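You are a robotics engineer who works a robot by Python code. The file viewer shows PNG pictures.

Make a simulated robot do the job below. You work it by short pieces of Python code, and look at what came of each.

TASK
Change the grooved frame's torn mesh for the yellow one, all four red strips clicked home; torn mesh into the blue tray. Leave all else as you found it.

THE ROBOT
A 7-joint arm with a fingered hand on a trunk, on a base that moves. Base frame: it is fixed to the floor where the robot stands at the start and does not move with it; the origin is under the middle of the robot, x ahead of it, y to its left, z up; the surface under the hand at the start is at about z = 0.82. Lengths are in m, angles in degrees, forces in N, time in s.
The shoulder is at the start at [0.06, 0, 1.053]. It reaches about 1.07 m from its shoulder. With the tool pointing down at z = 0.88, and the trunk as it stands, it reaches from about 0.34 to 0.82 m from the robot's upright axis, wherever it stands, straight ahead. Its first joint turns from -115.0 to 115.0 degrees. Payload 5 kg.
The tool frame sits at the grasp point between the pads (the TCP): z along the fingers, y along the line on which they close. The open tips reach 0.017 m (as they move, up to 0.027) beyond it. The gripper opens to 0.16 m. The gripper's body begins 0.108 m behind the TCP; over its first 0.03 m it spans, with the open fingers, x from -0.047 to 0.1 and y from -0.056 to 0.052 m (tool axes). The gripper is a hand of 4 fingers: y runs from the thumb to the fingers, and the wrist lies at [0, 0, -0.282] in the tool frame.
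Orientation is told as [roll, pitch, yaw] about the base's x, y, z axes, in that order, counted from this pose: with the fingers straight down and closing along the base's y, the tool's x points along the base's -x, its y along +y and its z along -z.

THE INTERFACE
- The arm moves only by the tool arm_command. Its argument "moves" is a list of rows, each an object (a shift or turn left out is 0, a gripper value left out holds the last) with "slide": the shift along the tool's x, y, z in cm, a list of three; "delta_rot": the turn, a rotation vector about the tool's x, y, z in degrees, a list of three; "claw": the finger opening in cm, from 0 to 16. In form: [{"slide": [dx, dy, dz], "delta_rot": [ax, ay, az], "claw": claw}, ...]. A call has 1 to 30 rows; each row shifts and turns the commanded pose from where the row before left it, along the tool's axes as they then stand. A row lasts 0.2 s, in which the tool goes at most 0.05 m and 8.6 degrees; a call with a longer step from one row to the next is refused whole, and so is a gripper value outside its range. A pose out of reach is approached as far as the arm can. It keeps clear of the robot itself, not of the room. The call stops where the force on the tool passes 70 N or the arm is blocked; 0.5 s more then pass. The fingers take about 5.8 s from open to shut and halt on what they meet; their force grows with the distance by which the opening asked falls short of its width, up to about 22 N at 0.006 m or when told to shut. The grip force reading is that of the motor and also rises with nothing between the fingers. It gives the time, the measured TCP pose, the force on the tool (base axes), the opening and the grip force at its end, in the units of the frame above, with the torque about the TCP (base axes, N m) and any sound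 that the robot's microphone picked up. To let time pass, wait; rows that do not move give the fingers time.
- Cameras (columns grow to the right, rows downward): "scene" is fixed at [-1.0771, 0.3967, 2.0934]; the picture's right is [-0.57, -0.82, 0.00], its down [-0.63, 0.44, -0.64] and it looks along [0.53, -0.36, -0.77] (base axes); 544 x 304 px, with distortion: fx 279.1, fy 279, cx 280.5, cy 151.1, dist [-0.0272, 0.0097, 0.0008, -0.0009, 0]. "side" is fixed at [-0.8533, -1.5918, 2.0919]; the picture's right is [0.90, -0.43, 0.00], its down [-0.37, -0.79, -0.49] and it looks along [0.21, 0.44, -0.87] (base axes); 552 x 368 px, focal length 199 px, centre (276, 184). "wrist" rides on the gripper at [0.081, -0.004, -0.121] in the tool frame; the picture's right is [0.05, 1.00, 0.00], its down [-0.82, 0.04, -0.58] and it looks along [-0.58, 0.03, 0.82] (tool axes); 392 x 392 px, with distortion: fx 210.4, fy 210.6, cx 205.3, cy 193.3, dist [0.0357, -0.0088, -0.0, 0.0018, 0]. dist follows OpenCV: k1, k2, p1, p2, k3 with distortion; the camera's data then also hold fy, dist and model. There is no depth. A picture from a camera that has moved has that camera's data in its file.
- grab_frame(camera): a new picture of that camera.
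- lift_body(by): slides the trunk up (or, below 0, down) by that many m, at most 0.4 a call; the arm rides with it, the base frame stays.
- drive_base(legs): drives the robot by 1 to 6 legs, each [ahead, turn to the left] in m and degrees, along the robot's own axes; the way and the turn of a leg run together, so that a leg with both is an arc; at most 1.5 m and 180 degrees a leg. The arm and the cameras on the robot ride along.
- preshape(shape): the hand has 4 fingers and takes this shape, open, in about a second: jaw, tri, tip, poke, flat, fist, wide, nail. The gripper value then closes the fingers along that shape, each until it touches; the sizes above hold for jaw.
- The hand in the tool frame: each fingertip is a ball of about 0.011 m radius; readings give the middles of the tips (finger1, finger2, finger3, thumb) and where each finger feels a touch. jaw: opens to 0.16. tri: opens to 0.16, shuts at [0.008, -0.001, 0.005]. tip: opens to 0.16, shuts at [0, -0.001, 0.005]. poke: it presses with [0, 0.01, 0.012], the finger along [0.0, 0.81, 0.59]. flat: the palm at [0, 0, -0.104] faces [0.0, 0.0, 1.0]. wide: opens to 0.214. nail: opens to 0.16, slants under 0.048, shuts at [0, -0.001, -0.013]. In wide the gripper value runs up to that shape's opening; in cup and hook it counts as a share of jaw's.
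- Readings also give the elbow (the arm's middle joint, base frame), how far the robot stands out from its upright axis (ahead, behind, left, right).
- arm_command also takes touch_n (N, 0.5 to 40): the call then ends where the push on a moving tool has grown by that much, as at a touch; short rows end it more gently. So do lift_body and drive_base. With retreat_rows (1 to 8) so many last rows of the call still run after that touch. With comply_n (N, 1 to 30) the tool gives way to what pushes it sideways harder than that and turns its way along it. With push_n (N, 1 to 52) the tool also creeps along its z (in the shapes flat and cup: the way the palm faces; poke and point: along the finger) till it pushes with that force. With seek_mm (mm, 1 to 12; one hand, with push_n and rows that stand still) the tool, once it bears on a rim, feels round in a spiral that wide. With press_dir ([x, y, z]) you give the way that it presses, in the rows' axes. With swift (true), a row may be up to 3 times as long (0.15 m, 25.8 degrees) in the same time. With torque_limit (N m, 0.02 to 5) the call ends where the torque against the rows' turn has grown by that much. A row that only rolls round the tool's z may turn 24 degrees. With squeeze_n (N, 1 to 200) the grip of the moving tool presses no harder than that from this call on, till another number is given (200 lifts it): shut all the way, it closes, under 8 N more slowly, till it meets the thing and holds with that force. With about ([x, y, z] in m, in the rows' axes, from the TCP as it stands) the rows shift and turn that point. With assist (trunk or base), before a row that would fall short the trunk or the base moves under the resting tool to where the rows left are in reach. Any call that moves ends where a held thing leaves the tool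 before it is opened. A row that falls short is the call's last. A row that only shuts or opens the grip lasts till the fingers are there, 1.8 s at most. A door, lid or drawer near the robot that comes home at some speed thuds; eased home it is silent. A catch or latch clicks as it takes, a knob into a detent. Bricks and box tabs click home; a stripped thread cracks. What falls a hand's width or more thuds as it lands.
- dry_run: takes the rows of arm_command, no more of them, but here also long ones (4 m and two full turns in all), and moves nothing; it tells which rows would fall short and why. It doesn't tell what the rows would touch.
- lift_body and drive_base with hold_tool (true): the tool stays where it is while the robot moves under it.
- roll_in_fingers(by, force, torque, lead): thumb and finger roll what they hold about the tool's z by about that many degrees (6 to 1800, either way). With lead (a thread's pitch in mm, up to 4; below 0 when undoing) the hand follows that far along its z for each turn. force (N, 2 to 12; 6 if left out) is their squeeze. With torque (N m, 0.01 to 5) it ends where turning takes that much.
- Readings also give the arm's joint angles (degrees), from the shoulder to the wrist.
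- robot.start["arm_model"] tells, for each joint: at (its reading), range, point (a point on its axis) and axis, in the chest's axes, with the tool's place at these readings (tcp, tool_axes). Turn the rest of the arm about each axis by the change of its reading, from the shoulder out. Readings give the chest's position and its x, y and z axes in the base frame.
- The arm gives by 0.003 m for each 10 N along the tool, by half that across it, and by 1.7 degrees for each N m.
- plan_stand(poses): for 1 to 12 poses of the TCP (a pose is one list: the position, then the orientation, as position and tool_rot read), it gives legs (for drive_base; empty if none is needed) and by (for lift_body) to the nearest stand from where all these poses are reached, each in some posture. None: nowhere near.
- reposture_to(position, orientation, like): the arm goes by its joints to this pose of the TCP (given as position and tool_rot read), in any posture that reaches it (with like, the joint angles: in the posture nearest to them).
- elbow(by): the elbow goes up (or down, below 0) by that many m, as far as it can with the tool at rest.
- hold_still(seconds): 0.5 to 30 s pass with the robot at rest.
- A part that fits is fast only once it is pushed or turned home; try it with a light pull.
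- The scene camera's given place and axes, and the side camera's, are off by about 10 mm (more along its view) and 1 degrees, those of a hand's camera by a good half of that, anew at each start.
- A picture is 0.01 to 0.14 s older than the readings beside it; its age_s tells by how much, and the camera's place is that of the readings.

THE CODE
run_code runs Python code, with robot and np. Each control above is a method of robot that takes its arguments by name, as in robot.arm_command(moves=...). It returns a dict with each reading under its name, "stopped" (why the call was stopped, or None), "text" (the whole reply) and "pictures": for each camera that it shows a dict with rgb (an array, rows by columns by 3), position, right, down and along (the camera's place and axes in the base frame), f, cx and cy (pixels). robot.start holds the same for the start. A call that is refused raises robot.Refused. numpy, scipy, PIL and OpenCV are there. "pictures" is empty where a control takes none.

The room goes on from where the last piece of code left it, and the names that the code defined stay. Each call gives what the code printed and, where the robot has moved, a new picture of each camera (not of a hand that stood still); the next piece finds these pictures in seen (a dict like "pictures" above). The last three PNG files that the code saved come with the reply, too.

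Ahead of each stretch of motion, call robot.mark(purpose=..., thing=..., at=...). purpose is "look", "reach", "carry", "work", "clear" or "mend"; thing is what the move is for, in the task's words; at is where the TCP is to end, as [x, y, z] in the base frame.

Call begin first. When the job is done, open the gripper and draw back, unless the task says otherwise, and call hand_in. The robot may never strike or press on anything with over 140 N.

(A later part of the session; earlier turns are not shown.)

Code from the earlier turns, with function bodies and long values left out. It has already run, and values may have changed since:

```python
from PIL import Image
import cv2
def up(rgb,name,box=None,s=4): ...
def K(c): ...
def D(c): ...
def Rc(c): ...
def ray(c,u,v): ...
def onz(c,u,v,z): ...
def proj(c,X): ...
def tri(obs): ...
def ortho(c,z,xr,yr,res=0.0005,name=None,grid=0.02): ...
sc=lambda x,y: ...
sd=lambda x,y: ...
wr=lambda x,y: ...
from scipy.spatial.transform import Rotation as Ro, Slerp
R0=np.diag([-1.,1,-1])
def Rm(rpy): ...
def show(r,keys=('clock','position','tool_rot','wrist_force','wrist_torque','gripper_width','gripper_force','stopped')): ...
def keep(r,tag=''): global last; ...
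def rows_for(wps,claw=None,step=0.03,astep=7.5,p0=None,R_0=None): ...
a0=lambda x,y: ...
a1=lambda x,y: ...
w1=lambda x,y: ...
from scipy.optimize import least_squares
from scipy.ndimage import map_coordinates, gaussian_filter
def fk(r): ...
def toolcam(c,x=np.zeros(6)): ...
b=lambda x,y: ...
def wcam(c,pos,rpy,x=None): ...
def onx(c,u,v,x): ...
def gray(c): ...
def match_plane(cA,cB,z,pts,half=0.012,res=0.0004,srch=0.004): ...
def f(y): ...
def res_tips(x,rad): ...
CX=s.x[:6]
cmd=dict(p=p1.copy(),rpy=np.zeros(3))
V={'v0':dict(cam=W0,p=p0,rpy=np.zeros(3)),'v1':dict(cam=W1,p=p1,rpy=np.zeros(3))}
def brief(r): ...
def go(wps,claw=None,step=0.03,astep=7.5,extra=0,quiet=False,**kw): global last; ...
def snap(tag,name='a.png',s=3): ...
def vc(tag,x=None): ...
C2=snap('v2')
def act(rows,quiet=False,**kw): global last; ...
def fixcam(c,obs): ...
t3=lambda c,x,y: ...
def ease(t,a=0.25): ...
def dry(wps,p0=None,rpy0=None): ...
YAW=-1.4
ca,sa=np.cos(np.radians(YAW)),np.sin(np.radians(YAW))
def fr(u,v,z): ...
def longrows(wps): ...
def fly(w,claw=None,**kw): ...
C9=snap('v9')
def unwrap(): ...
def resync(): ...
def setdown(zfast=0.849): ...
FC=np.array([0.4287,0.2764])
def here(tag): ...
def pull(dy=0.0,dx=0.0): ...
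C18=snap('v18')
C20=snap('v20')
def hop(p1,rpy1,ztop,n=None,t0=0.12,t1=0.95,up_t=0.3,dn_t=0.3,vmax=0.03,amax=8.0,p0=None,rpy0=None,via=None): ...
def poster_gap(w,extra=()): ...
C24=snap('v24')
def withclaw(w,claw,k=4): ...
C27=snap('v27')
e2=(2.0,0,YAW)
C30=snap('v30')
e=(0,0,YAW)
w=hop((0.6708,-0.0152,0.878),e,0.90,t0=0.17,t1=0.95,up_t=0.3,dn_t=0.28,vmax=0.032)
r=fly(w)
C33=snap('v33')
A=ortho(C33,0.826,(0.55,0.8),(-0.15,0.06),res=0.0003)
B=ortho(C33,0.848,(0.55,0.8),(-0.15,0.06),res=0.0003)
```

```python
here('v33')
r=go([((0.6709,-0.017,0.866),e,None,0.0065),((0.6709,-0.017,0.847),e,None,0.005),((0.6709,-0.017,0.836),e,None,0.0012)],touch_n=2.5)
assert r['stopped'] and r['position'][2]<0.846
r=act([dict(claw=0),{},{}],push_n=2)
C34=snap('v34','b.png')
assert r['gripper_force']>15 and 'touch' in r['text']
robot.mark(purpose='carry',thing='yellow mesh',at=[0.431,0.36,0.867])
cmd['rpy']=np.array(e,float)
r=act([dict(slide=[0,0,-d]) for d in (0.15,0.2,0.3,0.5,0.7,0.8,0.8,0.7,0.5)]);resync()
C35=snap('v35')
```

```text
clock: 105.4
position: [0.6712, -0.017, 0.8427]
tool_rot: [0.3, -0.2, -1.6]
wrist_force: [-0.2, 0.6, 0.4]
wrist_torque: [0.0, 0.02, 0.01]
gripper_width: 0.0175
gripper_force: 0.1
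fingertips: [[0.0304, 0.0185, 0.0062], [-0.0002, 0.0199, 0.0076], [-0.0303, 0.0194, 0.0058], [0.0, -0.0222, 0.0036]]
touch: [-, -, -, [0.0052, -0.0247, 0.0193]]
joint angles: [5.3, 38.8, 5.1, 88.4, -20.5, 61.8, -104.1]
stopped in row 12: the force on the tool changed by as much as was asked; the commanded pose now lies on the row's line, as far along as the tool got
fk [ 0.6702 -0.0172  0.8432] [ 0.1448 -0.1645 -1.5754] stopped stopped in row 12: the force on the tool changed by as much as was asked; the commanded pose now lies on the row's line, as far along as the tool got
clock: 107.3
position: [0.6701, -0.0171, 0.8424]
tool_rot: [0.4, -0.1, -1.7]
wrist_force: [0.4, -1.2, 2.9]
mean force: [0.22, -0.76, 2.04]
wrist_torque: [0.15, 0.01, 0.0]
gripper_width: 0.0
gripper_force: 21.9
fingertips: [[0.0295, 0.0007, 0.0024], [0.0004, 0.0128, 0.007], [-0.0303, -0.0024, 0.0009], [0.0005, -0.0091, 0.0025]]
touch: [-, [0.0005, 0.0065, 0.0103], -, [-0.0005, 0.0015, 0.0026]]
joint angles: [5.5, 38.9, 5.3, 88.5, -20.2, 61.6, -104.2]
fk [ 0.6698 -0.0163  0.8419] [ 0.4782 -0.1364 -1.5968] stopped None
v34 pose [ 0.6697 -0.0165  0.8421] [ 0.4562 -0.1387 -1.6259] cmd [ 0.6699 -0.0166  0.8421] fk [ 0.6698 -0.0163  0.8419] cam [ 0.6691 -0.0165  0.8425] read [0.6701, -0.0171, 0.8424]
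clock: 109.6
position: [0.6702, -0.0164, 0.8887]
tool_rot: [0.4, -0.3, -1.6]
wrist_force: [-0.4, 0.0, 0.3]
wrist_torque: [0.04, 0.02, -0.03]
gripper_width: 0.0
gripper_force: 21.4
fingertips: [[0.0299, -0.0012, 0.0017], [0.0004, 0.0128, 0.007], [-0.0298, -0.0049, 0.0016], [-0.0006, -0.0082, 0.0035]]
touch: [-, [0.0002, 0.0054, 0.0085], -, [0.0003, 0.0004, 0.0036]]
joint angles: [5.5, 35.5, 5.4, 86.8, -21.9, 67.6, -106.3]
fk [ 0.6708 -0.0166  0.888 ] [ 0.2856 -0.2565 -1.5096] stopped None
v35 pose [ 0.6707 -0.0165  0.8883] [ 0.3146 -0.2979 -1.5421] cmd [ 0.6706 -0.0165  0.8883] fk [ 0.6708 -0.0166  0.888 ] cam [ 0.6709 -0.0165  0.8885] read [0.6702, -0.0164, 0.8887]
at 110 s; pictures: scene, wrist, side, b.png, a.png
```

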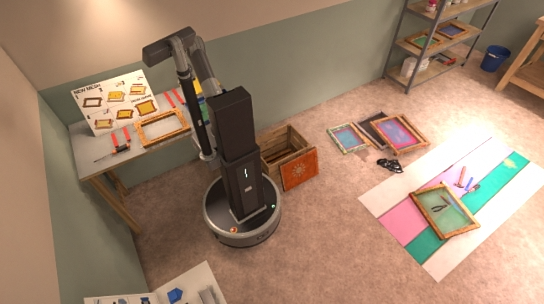

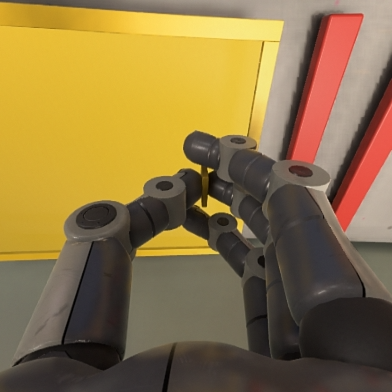

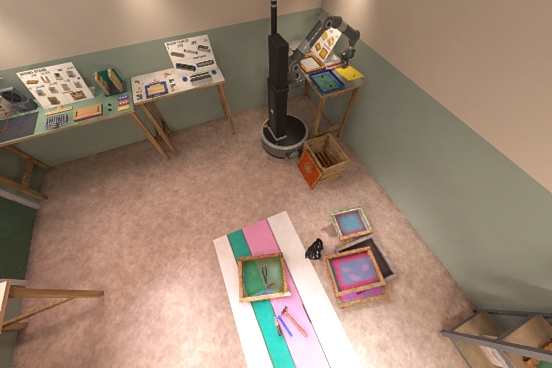

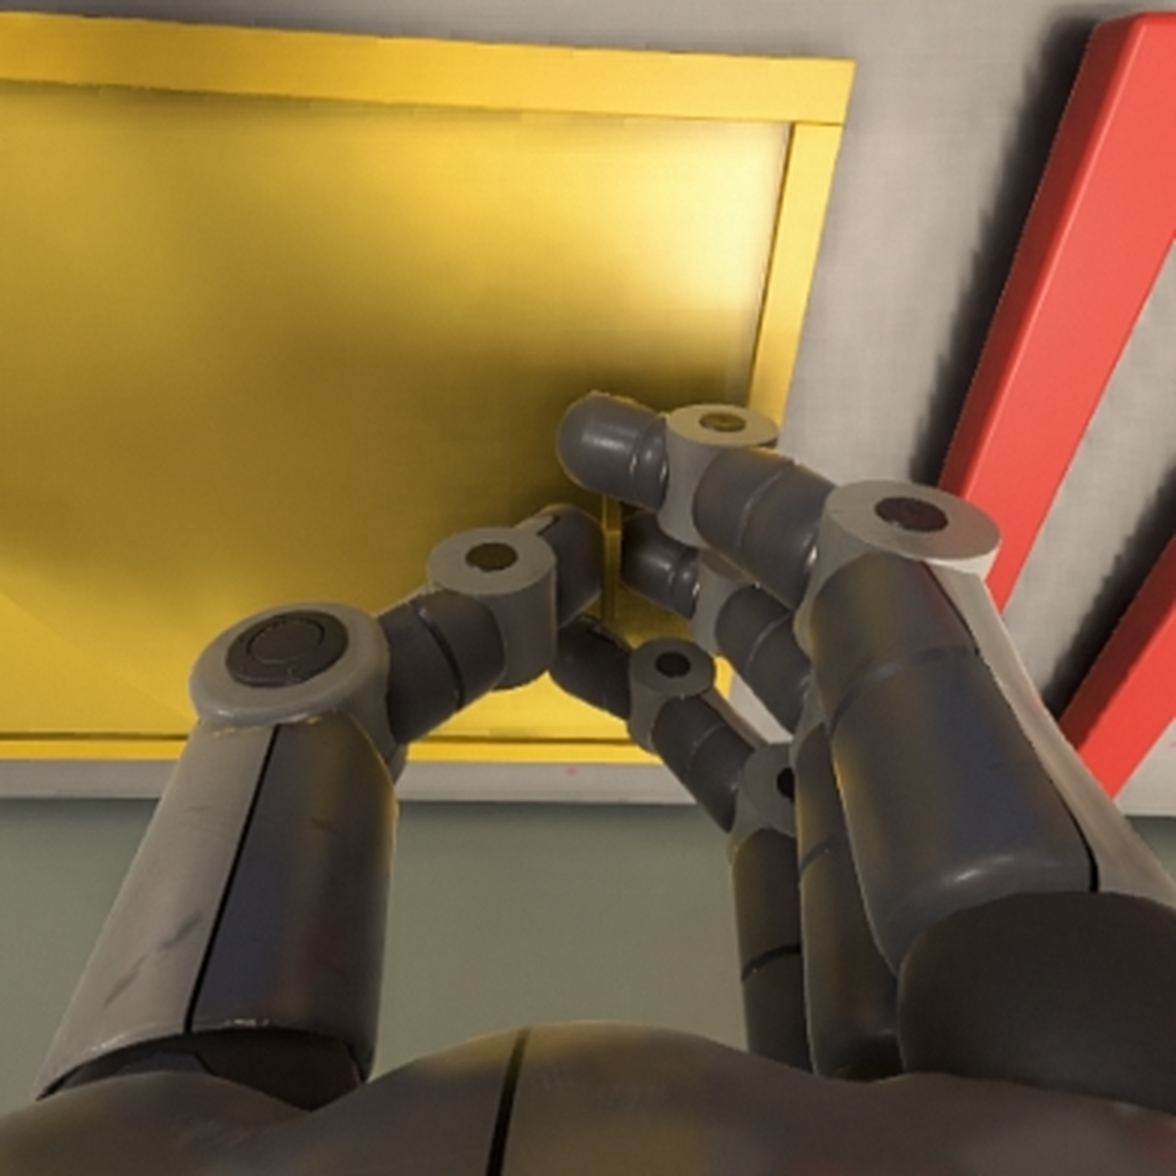

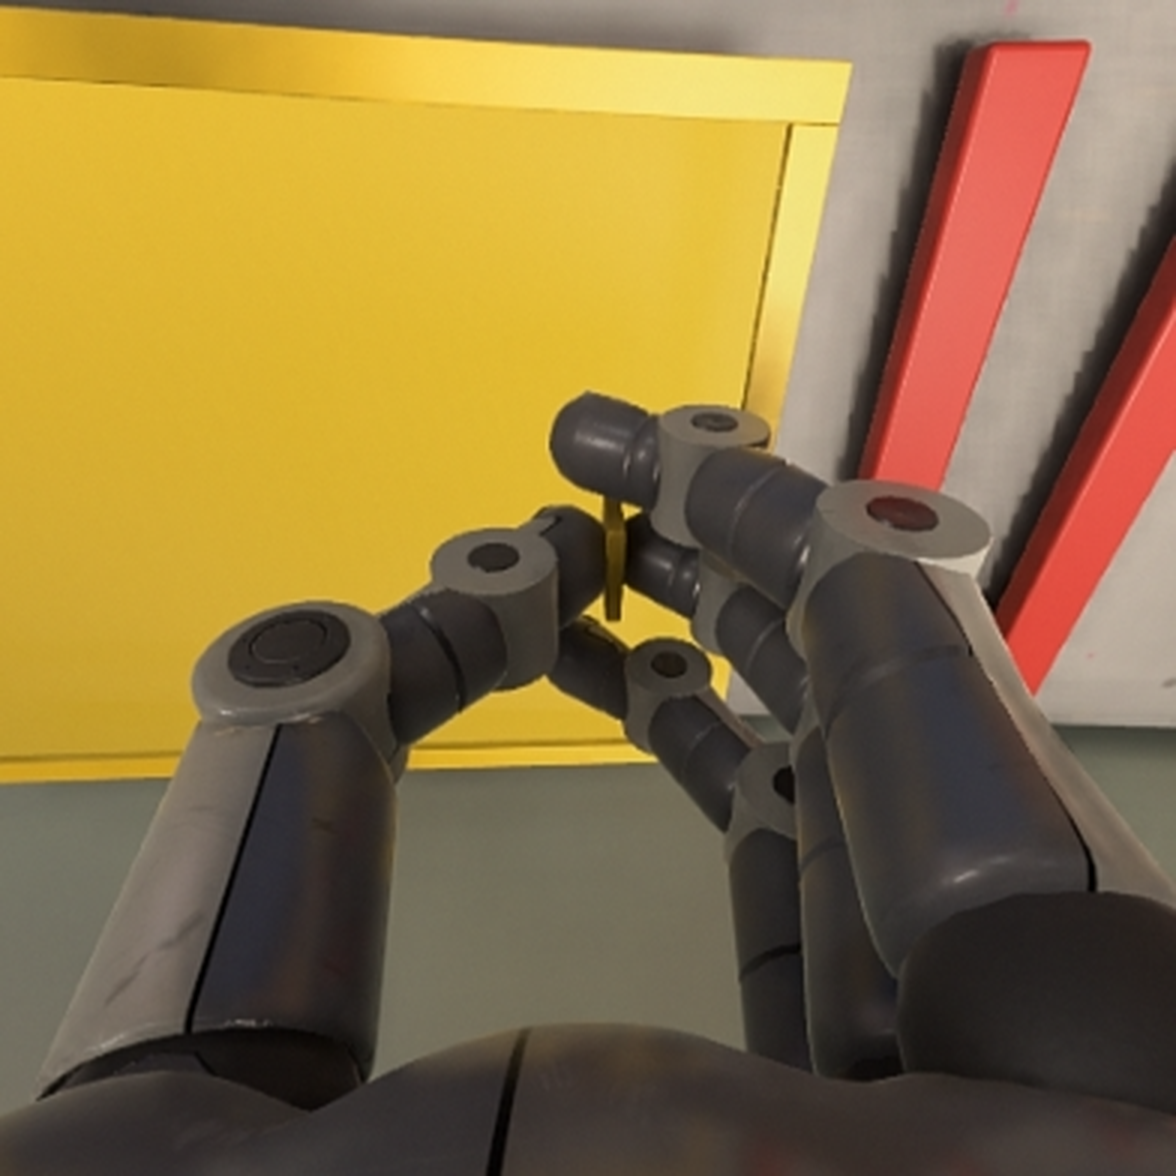

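```python
def edge_pts(c,A,B,mode,n=30,w=3.0,chan=None,mask=None):
    """A,B pixel ends; mode 'step' (largest colour gradient) or 'dark' (thin dark line)"""
    im=c['rgb'].astype(float);A=np.array(A,float);B=np.array(B,float);t=(B-A)/np.linalg.norm(B-A);nrm=np.array([-t[1],t[0]]);out=[]
    ss=np.arange(-w,w+1e-6,0.1)
    for k in np.linspace(0,1,n):
        p=A+(B-A)*k
        prof=0
        for dt in (-1,0,1):
            q=p+dt*t+ss[:,None]*nrm
            prof=prof+np.stack([map_coordinates(im[...,j],[q[:,1],q[:,0]],order=1,mode='nearest') for j in range(3)],1)/3
        if chan is not None: prof=(prof@np.array(chan,float))[:,None]
        prof=gaussian_filter(prof,(5,0),mode='nearest')
        if mode=='step': g=np.linalg.norm(np.gradient(prof,axis=0),axis=1)
        else: g=np.gradient(np.gradient(prof.sum(1)))
        i=np.argmax(g[5:-5])+5;out.append(p+ss[i]*nrm)
    return np.array(out)
def e3(c,A,B,mode='step',**k): return edge_pts(c,np.array(A)/3-.5,np.array(B)/3-.5,mode,**k)
def back(c,pts,z): return np.array([onz(c,u,v,z) for u,v in pts])
def tofr(X):
    d=X[:,:2]-FC;return np.stack([ca*d[:,0]+sa*d[:,1],-sa*d[:,0]+ca*d[:,1]],1)
def linefit(Q,ax):
    o=1-ax;k=np.ones(len(Q),bool)
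    for _ in range(3):
        pf=np.polyfit(Q[k,o],Q[k,ax],1);res=Q[:,ax]-np.polyval(pf,Q[:,o]);k=np.abs(res)<max(2*res[k].std(),1e-4)
    return 'mean %.4f at %.3f slope %.2f deg rms %.2f mm'%(Q[k,ax].mean(),Q[k,o].mean(),np.degrees(pf[0]),res[k].std()*1e3)
ZT=0.851
print('v27 gap near',linefit(tofr(back(C27,e3(C27,(10,28),(785,76),'dark'),ZT)),0))
print('v27 gap left',linefit(tofr(back(C27,e3(C27,(792,90),(745,390),'dark'),ZT)),1))
print('v27 gap far',linefit(tofr(back(C27,np.r_[e3(C27,(480,687),(660,692),chan=(1,-1,0),n=15),e3(C27,(45,678),(120,679),chan=(1,-1,0),n=10)],ZT)),0))
print('v27 gap right',linefit(tofr(back(C27,e3(C27,(3,626),(32,670),chan=(1,-1,0),n=10),ZT)),1))
print('v27 outer left',linefit(tofr(back(C27,e3(C27,(872,220),(830,390)),ZT)),1))
print('v27 outer far',linefit(tofr(back(C27,np.r_[e3(C27,(400,731),(700,740),n=15,chan=(1,0,-1)),e3(C27,(5,720),(120,723),n=10,chan=(1,0,-1))],ZT)),0))
print('v27 rim inner near',linefit(tofr(back(C27,e3(C27,(330,102),(730,129)),ZT)),0))
print('v9 gap right',linefit(tofr(back(C9,e3(C9,(594,250),(591,365),'dark',n=12),ZT)),1))
print('v9 gap far',linefit(tofr(back(C9,e3(C9,(495,237),(585,241),'dark',n=12),ZT)),0))
print('v2 gap left',linefit(tofr(back(C2,e3(C2,(584,228),(581,345),'dark',n=12),ZT)),1))
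print('v2 gap near',linefit(tofr(back(C2,e3(C2,(482,214),(575,219),'dark',n=12),ZT)),0))
ZY=0.827
YB=(1,1,-2)
print('v33 near',linefit(tofr(back(C33,e3(C33,(10,24),(780,73),chan=YB),ZY)),0))
print('v33 near in',linefit(tofr(back(C33,e3(C33,(10,79),(400,103)),ZY)),0))
print('v33 left',linefit(tofr(back(C33,e3(C33,(789,85),(742,390),chan=YB),ZY)),1))
print('v33 far',linefit(tofr(back(C33,np.r_[e3(C33,(480,686),(650,689),chan=YB,n=15),e3(C33,(45,677),(120,678),chan=YB,n=10)],ZY)),0))
print('v33 right',linefit(tofr(back(C33,e3(C33,(3,630),(30,671),chan=YB,n=10),ZY)),1))
up(C27['rgb'],'a.png',(200,0,330,140),8)
up(C30['rgb'],'b.png',(300,140,392,280),8)
```

```text
v27 gap near mean -0.0940 at 0.040 slope -0.01 deg rms 0.09 mm
v27 gap left mean 0.1243 at -0.062 slope -0.16 deg rms 0.09 mm
v27 gap far mean 0.0919 at -0.003 slope 0.06 deg rms 0.18 mm
v27 gap right mean -0.1206 at 0.079 slope 0.38 deg rms 0.00 mm
v27 outer left mean 0.1483 at -0.050 slope -0.44 deg rms 0.15 mm
v27 outer far mean 0.1158 at -0.029 slope 0.15 deg rms 0.15 mm
v27 rim inner near mean -0.0848 at 0.070 slope 0.03 deg rms 0.07 mm
v9 gap right mean -0.1256 at 0.078 slope -0.15 deg rms 0.11 mm
v9 gap far mean 0.0928 at -0.112 slope -0.11 deg rms 0.06 mm
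v2 gap left mean 0.1261 at -0.080 slope -0.52 deg rms 0.09 mm
v2 gap near mean -0.0944 at 0.113 slope -0.08 deg rms 0.13 mm
v33 near mean 0.1555 at -0.331 slope -0.04 deg rms 0.04 mm
v33 near in mean 0.1640 at -0.373 slope -0.14 deg rms 0.07 mm
v33 left mean -0.2471 at 0.187 slope -0.12 deg rms 0.09 mm
v33 far mean 0.3403 at -0.381 slope 0.16 deg rms 0.11 mm
v33 right mean -0.4905 at 0.328 slope 0.54 deg rms 0.04 mm
at 110 s; pictures: a.png, b.png
```

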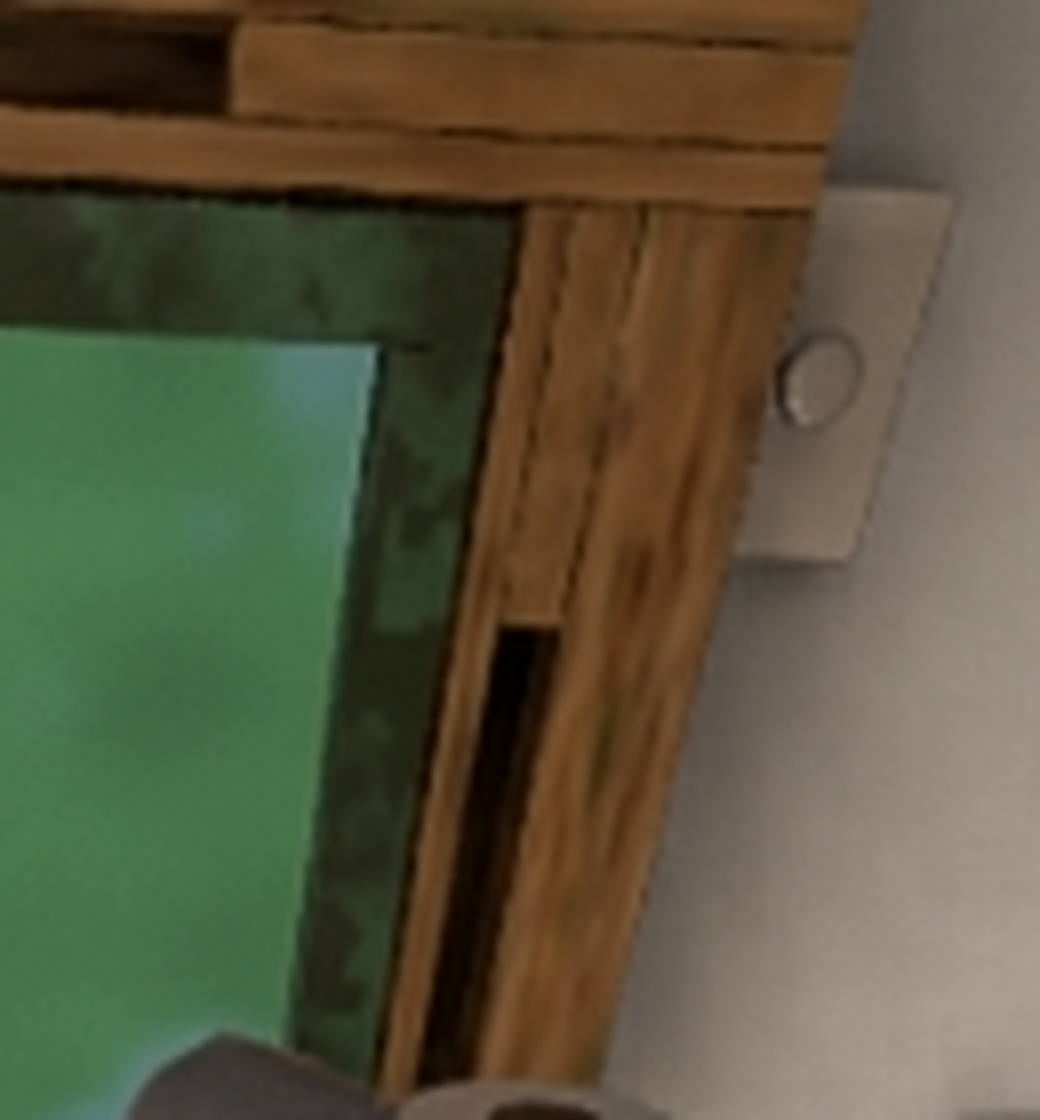

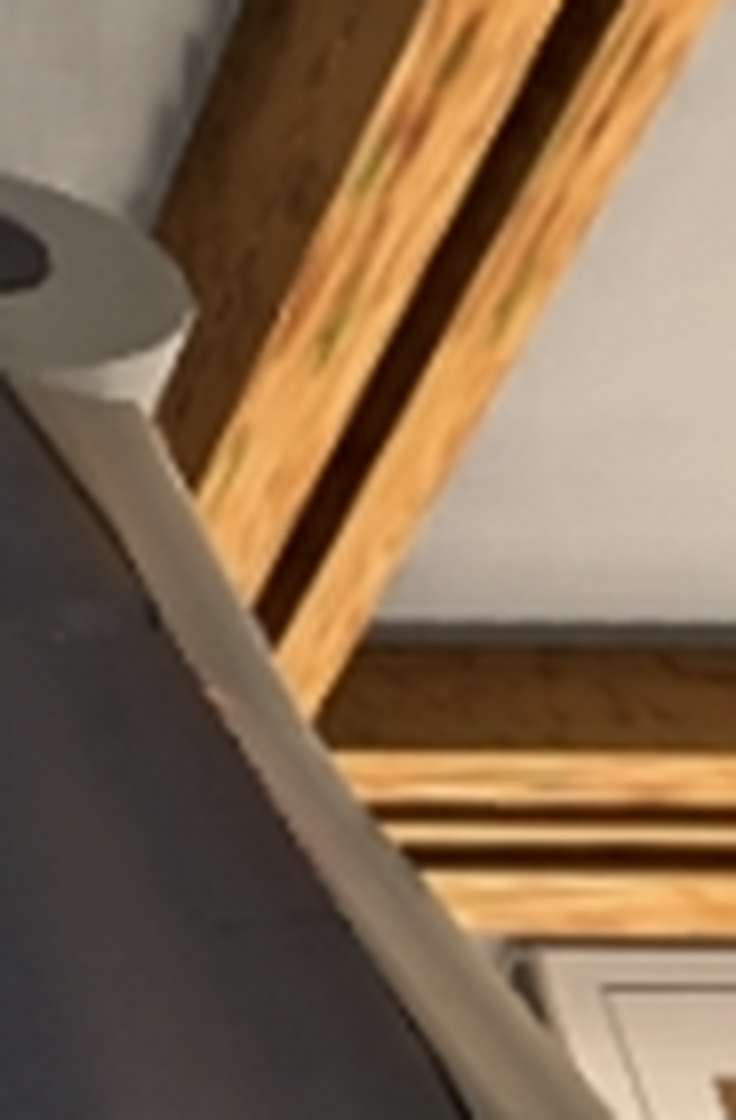

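```python
handmask=np.zeros((392,392),np.uint8)
cv2.fillPoly(handmask,[np.array([(0,392),(0,330),(20,230),(45,197),(100,190),(110,172),(155,160),(192,165),(192,205),(170,240),(130,260),(130,340)]),np.array([(205,135),(225,122),(300,130),(330,158),(392,165),(392,392),(255,392),(255,280),(205,228)]),np.array([(100,392),(120,335),(280,335),(280,392)])],1)
def hm(tag):
    m=handmask.copy()
    if tag in('v0','v1'):
        m[:]=0;cv2.fillPoly(m,[np.array([(0,392),(0,200),(30,170),(60,158),(135,158),(135,220),(125,392)]),np.array([(255,392),(252,200),(270,128),(392,128),(392,392)]),np.array([(0,335),(392,335),(392,392),(0,392)])],1)
    if tag in('v6','v7','v11','v17','v23'): cv2.rectangle(m,(177,20),(228,278),1,-1)
    return m
views=['v0','v1','v2','v3','v6','v9','v10','v11','v15','v16','v17','v21','v22','v23','v27']
CX[2]-=0.0045
zs=0.8495
feat=[(fr(u,v,0)[:2],'w') for u,v in [(-0.106,0.137),(0.106,0.137),(0.106,-0.137),(-0.106,-0.137),(-0.094,0.126),(0.094,0.126),(0.094,-0.126),(-0.094,-0.126)]]
c=vc('v0');feat+=[(onz(c,u/3,v/3,zs)[:2],'m') for u,v in [(587,333),(285,495),(475,205),(435,255),(585,243),(470,315),(255,315),(560,553),(625,550),(475,515),(90,200),(255,180),(400,570),(345,545)]]
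OBS=[]
for fi,(xy,kind) in enumerate(feat):
    z=ZT if kind=='w' else zs;half=0.006 if kind=='w' else 0.010
    vis=[]
    for t in views:
        c=vc(t);X=np.array([[xy[0]+a*half*1.2,xy[1]+b_*half*1.2,z] for a in(-1,0,1) for b_ in(-1,0,1)])
        if ((X-c['position'])@c['along']).min()<0.03: continue
        q=(X-c['position'])@Rc(c)
        if np.abs(q[:,:2]/q[:,2:]).max()>1.1: continue
        p=proj(c,X)
        if p.min()<1 or p.max()>390: continue
        if hm(t)[p[:,1].astype(int),p[:,0].astype(int)].any(): continue
        vis.append((np.linalg.norm(X[4]-c['position'])+np.linalg.norm((X[4]-c['position'])[:2]),t))
    vis.sort()
    if len(vis)<2: continue
    ref=vis[0][1];got=[]
    for _,t in vis[1:]:
        m=match_plane(vc(ref),vc(t),z,[tuple(xy)],half=half,res=0.00025,srch=0.004)
        if m and m[0][2]>(0.8 if kind=='w' else 0.9): OBS.append((fi,t,m[0][1]));got.append(t)
    if got: OBS.append((fi,ref,proj(vc(ref),[xy[0],xy[1],z])[0]))
    print(fi,kind,ref,got)
def fproj(c,X):
    q=(np.atleast_2d(X)-c['position'])@Rc(c);x=q[:,0]/q[:,2];y=q[:,1]/q[:,2];r2=x*x+y*y;k=D(c);f_=1+k[0]*r2+k[1]*r2*r2
    return np.stack([(x*f_+2*k[2]*x*y+k[3]*(r2+2*x*x))*c['f']+c['cx'],(y*f_+k[2]*(r2+2*y*y)+2*k[3]*x*y)*c['fy']+c['cy']],1)
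nv=len(views);nf=len(feat)
def fba(y):
    x=y[:6];zs_=y[6];dv=y[7:7+6*nv].reshape(nv,6);Pt=y[7+6*nv:].reshape(nf,3)
    cs={t:wcam(V[t]['cam'],V[t]['p']+d[:3],V[t]['rpy']+np.degrees(d[3:]),x) for t,d in zip(views,dv)}
    r=np.concatenate([(fproj(cs[t],Pt[fi])[0]-p)/0.25 for fi,t,p in OBS]);r=r/np.sqrt(np.sqrt(1+r*r/2))
    return np.r_[r,x[:3]/0.006,x[3:]/0.009,(dv[:,:3]/0.0005).ravel(),(dv[:,3:]/0.001).ravel(),[(Pt[i,2]-(ZT if feat[i][1]=='w' else zs_))/(0.0002 if feat[i][1]=='w' else 0.0001) for i in range(nf)],(Pt[:,:2]-np.array([f_[0] for f_ in feat])).ravel()/0.05]
y0=np.r_[CX,zs,np.zeros(6*nv),np.array([[*f_[0],ZT if f_[1]=='w' else zs] for f_ in feat]).ravel()]
s=least_squares(fba,y0,x_scale=0.001,max_nfev=20)
print(s.x[:3],np.degrees(s.x[3:6]),s.x[6],'rms px',s.fun[:2*len(OBS)].std()*.25)
print(np.sqrt(np.diag(np.linalg.inv(s.jac.T@s.jac)))[:7])
for t,d in zip(views,s.x[7:7+6*nv].reshape(nv,6)): print(t,d[:3]*1e3,np.degrees(d[3:]))
print(s.x[7+6*nv:].reshape(nf,3)[:8])
BA=s
```

```text
0 w v3 ['v2', 'v0']
1 w v1 []
2 w v10 ['v9', 'v22', 'v21']
3 w v10 ['v9']
4 w v3 ['v2', 'v27', 'v6', 'v0']
5 w v1 ['v3', 'v2', 'v0']
6 w v10 ['v9']
7 w v10 ['v9', 'v16', 'v15']
8 m v16 ['v27', 'v17', 'v15', 'v1', 'v2', 'v0', 'v6']
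9 m v11 ['v9']
10 m v27 ['v0', 'v3', 'v2', 'v1']
11 m v27 ['v0', 'v1', 'v2']
12 m v16 ['v27', 'v17', 'v15', 'v3', 'v1', 'v0', 'v2', 'v6']
13 m v27 ['v0', 'v3', 'v1', 'v2', 'v21']
14 m v27 ['v0']
15 m v22 ['v23', 'v21', 'v0']
16 m v22 ['v23', 'v21', 'v1', 'v0']
17 m v21 ['v0']
20 m v11 ['v9']
21 m v10 ['v11', 'v9']
[ 0.0032  0.0048 -0.0081] [ 0.2255 -0.0838  0.6225] 0.8507484871508344 rms px 0.058859259908840215
[0.0005 0.0006 0.0006 0.0025 0.0025 0.0019 0.0004]
v0 [-0.0211 -0.0029  0.4195] [ 0.0056  0.0018 -0.0131]
v1 [-0.2314  0.2472 -0.1784] [ 0.0057  0.006  -0.0088]
v2 [-0.2341  0.0606 -0.1797] [0.0008 0.0068 0.0152]
v3 [ 0.454   0.1348 -0.0316] [ 0.0066 -0.0107 -0.0015]
v6 [ 0.1371 -0.4772  0.3415] [-0.0137  0.0019  0.0123]
v9 [ 0.0199 -0.3145 -0.1516] [ 0.0123 -0.0086 -0.0136]
v10 [0.4157 0.1679 0.13  ] [-0.0075  0.0073  0.0105]
v11 [0.0682 0.1029 0.1193] [-0.0051  0.0024  0.0004]
v15 [-0.0932 -0.0879 -0.0543] [-0.0033 -0.0051  0.0067]
v16 [ 0.0709 -0.2259  0.1153] [ 0.0014  0.0002 -0.0049]
v17 [ 0.0153  0.19   -0.0273] [-0.001   0.001   0.0062]
v21 [0.2036 0.2489 0.0147] [-0.0013 -0.0004  0.0014]
v22 [-0.6294 -0.2188 -0.0108] [-0.0044  0.0091  0.0008]
v23 [-0.0876 -0.3663  0.0321] [-0.0009 -0.0023  0.0044]
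v27 [-0.0881  0.5399 -0.4828] [ 0.0072 -0.006  -0.0233]
[[0.3249 0.4165 0.851 ]
 [0.538  0.4108 0.851 ]
 [0.5334 0.1366 0.851 ]
 [0.3211 0.1427 0.851 ]
 [0.3366 0.4052 0.851 ]
 [0.5237 0.3999 0.851 ]
 [0.5216 0.1479 0.851 ]
 [0.3333 0.1532 0.851 ]]
at 110 s; pictures: none, as the robot has not moved
```

```python
CX=BA.x[:6].copy();CX[2]+=0.0027;ZT=0.8483
for t,d in zip(views,BA.x[7:7+6*nv].reshape(nv,6)): V[t]['dp']=d[:3]
C27,C9,C2,C33,C21,C15,C6,C1=[vc(t) for t in('v27','v9','v2','v33','v21','v15','v6','v1')]
def rep():
    L=[('v27 gap near',C27,e3(C27,(10,28),(785,76),'dark'),0),('v27 gap left',C27,e3(C27,(792,90),(745,390),'dark'),1),
    ('v27 gap far',C27,np.r_[e3(C27,(480,687),(660,692),chan=(1,-1,0),n=15),e3(C27,(45,678),(120,679),chan=(1,-1,0),n=10)],0),
    ('v27 gap right',C27,e3(C27,(3,626),(32,670),chan=(1,-1,0),n=10),1),('v27 outer left',C27,e3(C27,(872,220),(830,390)),1),
    ('v27 rim inner near',C27,e3(C27,(330,102),(730,129)),0),('v27 rim inner left',C27,e3(C27,(742,135),(708,385)),1),
    ('v9 gap right',C9,e3(C9,(594,250),(591,365),'dark',n=12),1),('v9 gap far',C9,e3(C9,(495,237),(585,241),'dark',n=12),0),
    ('v2 gap left',C2,e3(C2,(584,228),(581,345),'dark',n=12),1),('v2 gap near',C2,e3(C2,(482,214),(575,219),'dark',n=12),0),
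    ('v2 joint near',C2,e3(C2,(592,220),(678,223),'dark',n=12),0),('v9 joint far',C9,e3(C9,(600,242),(690,245),'dark',n=12),0),
    ('v2 outer left',C2,np.r_[e3(C2,(695,105),(688,195),n=10),e3(C2,(637,720),(632,780),n=10)],1),('v9 outer right',C9,np.r_[e3(C9,(706,130),(700,210),n=10),e3(C9,(646,730),(641,775),n=10)],1),
    ('v2 outer near',C2,e3(C2,(10,47),(685,99)),0),('v9 outer far',C9,e3(C9,(10,78),(695,122)),0),
    ('v2 rim in left',C2,e3(C2,(547,270),(549,500)),1),('v9 rim in right',C9,e3(C9,(557,290),(559,500)),1),('v2 rim in near',C2,e3(C2,(10,228),(540,261)),0),('v9 rim in far',C9,e3(C9,(130,257),(550,283)),0)]
    for n,c,p,ax in L: print(n,linefit(tofr(back(c,p,ZT)),ax))
rep()
ZY=0.824
print('v33 near',linefit(tofr(back(C33,e3(C33,(10,24),(780,73),chan=YB),ZY)),0))
print('v33 left',linefit(tofr(back(C33,e3(C33,(789,85),(742,390),chan=YB),ZY)),1))
print('v33 far',linefit(tofr(back(C33,np.r_[e3(C33,(480,686),(650,689),chan=YB,n=15),e3(C33,(45,677),(120,678),chan=YB,n=10)],ZY)),0))
print('v33 right',linefit(tofr(back(C33,e3(C33,(3,630),(30,671),chan=YB,n=10),ZY)),1))
```

```text
v27 gap near mean -0.0962 at 0.039 slope 0.24 deg rms 0.09 mm
v27 gap left mean 0.1260 at -0.063 slope -0.40 deg rms 0.09 mm
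v27 gap far mean 0.0941 at -0.005 slope 0.17 deg rms 0.18 mm
v27 gap right mean -0.1259 at 0.081 slope 0.14 deg rms 0.00 mm
v27 outer left mean 0.1505 at -0.050 slope -0.69 deg rms 0.15 mm
v27 rim inner near mean -0.0866 at 0.071 slope 0.28 deg rms 0.07 mm
v27 rim inner left mean 0.1155 at -0.061 slope -0.14 deg rms 0.09 mm
v9 gap right mean -0.1260 at 0.079 slope -0.39 deg rms 0.11 mm
v9 gap far mean 0.0940 at -0.113 slope 0.11 deg rms 0.06 mm
v2 gap left mean 0.1262 at -0.081 slope -0.77 deg rms 0.09 mm
v2 gap near mean -0.0959 at 0.113 slope 0.15 deg rms 0.13 mm
v2 joint near mean -0.0962 at 0.139 slope -0.26 deg rms 0.06 mm
v9 joint far mean 0.0944 at -0.138 slope 0.05 deg rms 0.08 mm
v2 outer left mean 0.1503 at -0.031 slope -0.28 deg rms 0.16 mm
v9 outer right mean -0.1501 at 0.023 slope -0.15 deg rms 0.10 mm
v2 outer near mean -0.1204 at 0.076 slope 0.17 deg rms 0.06 mm
v9 outer far mean 0.1184 at -0.075 slope 0.35 deg rms 0.25 mm
v2 rim in left mean 0.1167 at -0.055 slope -0.01 deg rms 0.30 mm
v9 rim in right mean -0.1166 at 0.055 slope -0.80 deg rms 0.11 mm
v2 rim in near mean -0.0869 at 0.058 slope 0.21 deg rms 0.09 mm
v9 rim in far mean 0.0849 at -0.060 slope -0.05 deg rms 0.19 mm
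v33 near mean 0.1533 at -0.331 slope 0.21 deg rms 0.04 mm
v33 left mean -0.2458 at 0.187 slope -0.37 deg rms 0.09 mm
v33 far mean 0.3434 at -0.384 slope 0.27 deg rms 0.12 mm
v33 right mean -0.4973 at 0.331 slope 0.30 deg rms 0.05 mm
at 110 s; pictures: none, as the robot has not moved
```

```python
YAW=-1.62;FC=np.array([0.42775,0.27650]);ca,sa=np.cos(np.radians(YAW)),np.sin(np.radians(YAW))
rep()
MA,MB=0.09505,0.12575
def rays(c,pts):
    p=cv2.undistortPoints(np.array(pts,float).reshape(-1,1,2),K(c),D(c)).reshape(-1,2);d=np.c_[p,np.ones(len(p))]@Rc(c).T;return d/np.linalg.norm(d,axis=1)[:,None]
def line_res(c,A,B,d):
    n=np.cross(A-c['position'],B-c['position']);n/=np.linalg.norm(n);return d@n*210
def mesh_in_hand(c,x0=None,show=None):
    tc=toolcam(c,CX)
    def T(x): return Ro.from_rotvec(x[3:]).as_matrix()@R0, x[:3]
    x=np.array([0,0.0015,0.019,0.04,0,0]) if x0 is None else x0.copy()
    def W(x,u,v):
        R,t=T(x);return R@np.array([u,v-0.085,0])+t
    segs=[((-MA,0.0),(-MA,0.122),YB,'step',30),((-0.092,MB),(-0.033,MB),YB,'step',25),((MA,0.025),(MA,0.10),YB,'step',20),((MA,-0.098),(MA,-0.062),YB,'step',12),((0.066,MB),(0.074,MB),YB,'step',4)]
    for it in range(3):
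        obs=[]
        for a,b_,ch,md,n in segs:
            pa,pb=fproj(tc,np.array([W(x,*a),W(x,*b_)]));obs.append(edge_pts(c,pa,pb,md,n=n,w=4 if it==0 else 2,chan=ch))
        ds=[rays(tc,o) for o in obs]
        s=least_squares(lambda x:np.concatenate([line_res(tc,W(x,*sg[0]),W(x,*sg[1]),d) for sg,d in zip(segs,ds)]),x,x_scale=0.001,loss='soft_l1',f_scale=0.15);x=s.x
    print('mesh in hand',x[:3]*1e3,np.degrees(x[3:]),'rms',s.fun.std())
    if show:
        im=np.array(Image.fromarray(c['rgb']).resize((1176,1176),Image.LANCZOS))
        for o in obs:
            for u,v in o: cv2.circle(im,(int((u+.5)*3),int((v+.5)*3)),2,(0,0,255),-1)
        Image.fromarray(im).save(show)
    return x
x34=mesh_in_hand(V['v34']['cam'],np.array([0,0.0015,0.019,0.0,0,0]))
x35=mesh_in_hand(V['v35']['cam'],show='a.png')
def hand_for(x,ztop,du=0,dv=0,tilt=(0,0)):
    Rw=Ro.from_euler('xyz',[tilt[0],tilt[1],YAW],degrees=True).as_matrix();Rh=Rw@(Ro.from_rotvec(x[3:]).as_matrix()@R0).T
    p=fr(du,0.085+dv,ztop)-Rh@x[:3];return p,Ro.from_matrix(Rh@R0).as_euler('xyz',degrees=True)
print(hand_for(x35,ZT))
```

```text
v27 gap near mean -0.0954 at 0.039 slope 0.02 deg rms 0.09 mm
v27 gap left mean 0.1257 at -0.063 slope -0.18 deg rms 0.09 mm
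v27 gap far mean 0.0951 at -0.005 slope -0.05 deg rms 0.18 mm
v27 gap right mean -0.1256 at 0.082 slope 0.36 deg rms 0.00 mm
v27 outer left mean 0.1503 at -0.050 slope -0.47 deg rms 0.15 mm
v27 rim inner near mean -0.0859 at 0.070 slope 0.06 deg rms 0.07 mm
v27 rim inner left mean 0.1152 at -0.060 slope 0.08 deg rms 0.09 mm
v9 gap right mean -0.1258 at 0.080 slope -0.17 deg rms 0.11 mm
v9 gap far mean 0.0953 at -0.112 slope -0.11 deg rms 0.06 mm
v2 gap left mean 0.1258 at -0.081 slope -0.55 deg rms 0.09 mm
v2 gap near mean -0.0954 at 0.113 slope -0.07 deg rms 0.13 mm
v2 joint near mean -0.0958 at 0.139 slope -0.48 deg rms 0.06 mm
v9 joint far mean 0.0958 at -0.138 slope -0.17 deg rms 0.08 mm
v2 outer left mean 0.1501 at -0.031 slope -0.06 deg rms 0.16 mm
v9 outer right mean -0.1501 at 0.025 slope 0.07 deg rms 0.10 mm
v2 outer near mean -0.1197 at 0.076 slope -0.05 deg rms 0.06 mm
v9 outer far mean 0.1197 at -0.075 slope 0.13 deg rms 0.25 mm
v2 rim in left mean 0.1165 at -0.054 slope 0.21 deg rms 0.30 mm
v9 rim in right mean -0.1165 at 0.057 slope -0.58 deg rms 0.11 mm
v2 rim in near mean -0.0862 at 0.058 slope -0.01 deg rms 0.09 mm
v9 rim in far mean 0.0861 at -0.060 slope -0.27 deg rms 0.19 mm
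mesh in hand [ 0.6112  2.5121 18.2853] [ 0.566   0.1586 -0.1902] rms 0.1684145890833494
mesh in hand [ 0.2663  0.796  15.2201] [ 3.321   1.6944 -0.0325] rms 0.18367775562271973
(array([0.4299, 0.3598, 0.8634]), array([ 3.3224, -1.6925, -1.7016]))
at 110 s; pictures: a.png
```

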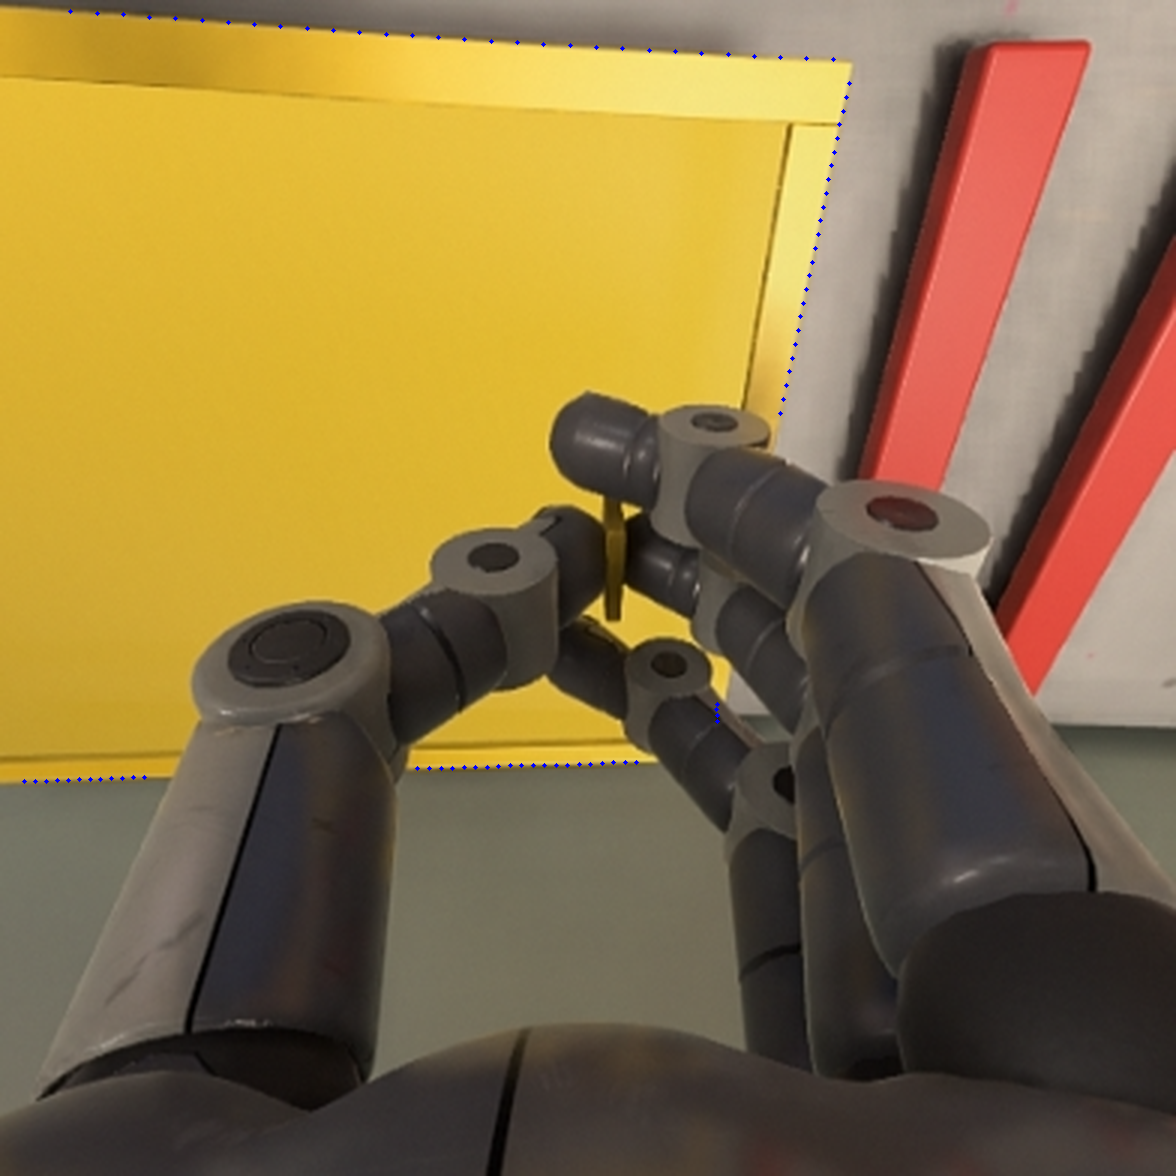

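```python
MB=0.1255
def mesh_in_hand(c,x0=None,show=None,ch=YB):
    tc=toolcam(c,CX)
    x=np.array([0,0.0015,0.019,0.04,0,0]) if x0 is None else x0.copy()
    def W(x,u,v): return Ro.from_rotvec(x[3:]).as_matrix()@R0@np.array([u,v-0.085,0])+x[:3]
    segs=[((-MA,-0.01),(-MA,0.122),ch,'step',30),((-0.092,MB),(-0.035,MB),ch,'step',25),((MA,0.025),(MA,0.10),ch,'step',20),((MA,-0.098),(MA,-0.062),ch,'step',12),((0.046,MB),(0.056,MB),ch,'step',6)]
    for it in range(3):
        obs=[]
        for a,b_,ch_,md,n in segs:
            pa,pb=fproj(tc,np.array([W(x,*a),W(x,*b_)]));obs.append(edge_pts(c,pa,pb,md,n=n,w=(4 if x0 is None else 2.5) if it==0 else 2,chan=ch_))
        ds=[rays(tc,o) for o in obs]
        s=least_squares(lambda x:np.r_[np.concatenate([line_res(tc,W(x,*sg[0]),W(x,*sg[1]),d) for sg,d in zip(segs,ds)]),[(x[2]-0.0187)/0.004]*25],x,x_scale=0.001,loss='soft_l1',f_scale=0.2);x=s.x
    print('mesh in hand',x[:3]*1e3,np.degrees(x[3:]),'rms',s.fun.std())
    if show:
        im=np.array(Image.fromarray(c['rgb']).resize((1176,1176),Image.LANCZOS))
        for o in obs:
            for u,v in o: cv2.circle(im,(int((u+.5)*3),int((v+.5)*3)),1,(0,0,255),-1)
        Image.fromarray(im).save(show)
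    return x
x34=mesh_in_hand(V['v34']['cam'],np.array([0,0.0025,0.019,0.01,0,0]))
x35=mesh_in_hand(V['v35']['cam'])
p,e3_=hand_for(x35,ZT+0.014);print(p,e3_)
MESH=[(x,y,0.02) for x in (-0.096,0.096) for y in np.linspace(-0.21,0.043,8)]
w=hop(p,e3_,0.905,t0=0.02,t1=0.93,up_t=0.2,dn_t=0.22,vmax=0.03,via=(0.43,0.05))
print(poster_gap(w,MESH));dry(w)
assert poster_gap(w,MESH)>0.02 and abs(e3_[1])<1.5
r=fly(w,extra=1)
C36=snap('v36',None)
x36=mesh_in_hand(V['v36']['cam'],x35,'a.png',ch=(0,1,-0.5))
```

```text
mesh in hand [ 0.5856  2.7033 18.4347] [ 0.6489  0.1097 -0.1004] rms 0.17472773400595906
mesh in hand [ 0.6519  2.5612 18.303 ] [ 3.4466 -0.2069  0.0206] rms 0.17574700539681543
[0.4308 0.3578 0.8804] [ 3.4466  0.2061 -1.5932]
0.0544
26 every row is in reach
fingertips at the last pose, as now bent (base frame): [[0.4, 0.357, 0.877], [0.43, 0.37, 0.872], [0.46, 0.352, 0.877], [0.43, 0.349, 0.875]]
clock: 115.2
position: [0.4296, 0.3564, 0.8771]
tool_rot: [3.5, 0.3, -1.5]
wrist_force: [-0.3, -1.0, -1.0]
wrist_torque: [0.04, 0.0, 0.02]
gripper_width: 0.0
gripper_force: 22.6
fingertips: [[0.0301, -0.0025, 0.0019], [0.0004, 0.0128, 0.007], [-0.0298, -0.0057, 0.0008], [-0.0006, -0.0082, 0.0035]]
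touch: [-, [-0.0005, 0.0041, 0.0069], -, [0.0, 0.0003, 0.0044]]
joint angles: [-26.2, 23.9, 19.5, 109.6, -21.1, 53.4, -53.8]
fk [0.4285 0.3573 0.8778] [ 3.4696  0.4858 -1.5259] stopped None
v36 pose [0.429  0.3569 0.8777] [ 3.4817  0.403  -1.4893] cmd [0.4308 0.3578 0.8804] fk [0.4285 0.3573 0.8778] cam [0.4292 0.3567 0.8783] read [0.4296, 0.3564, 0.8771]
mesh in hand [ 0.6164  2.6199 18.6077] [ 2.7357 -0.1584 -0.0759] rms 0.20219690433744886
at 115 s; pictures: scene, wrist, side, a.png
```

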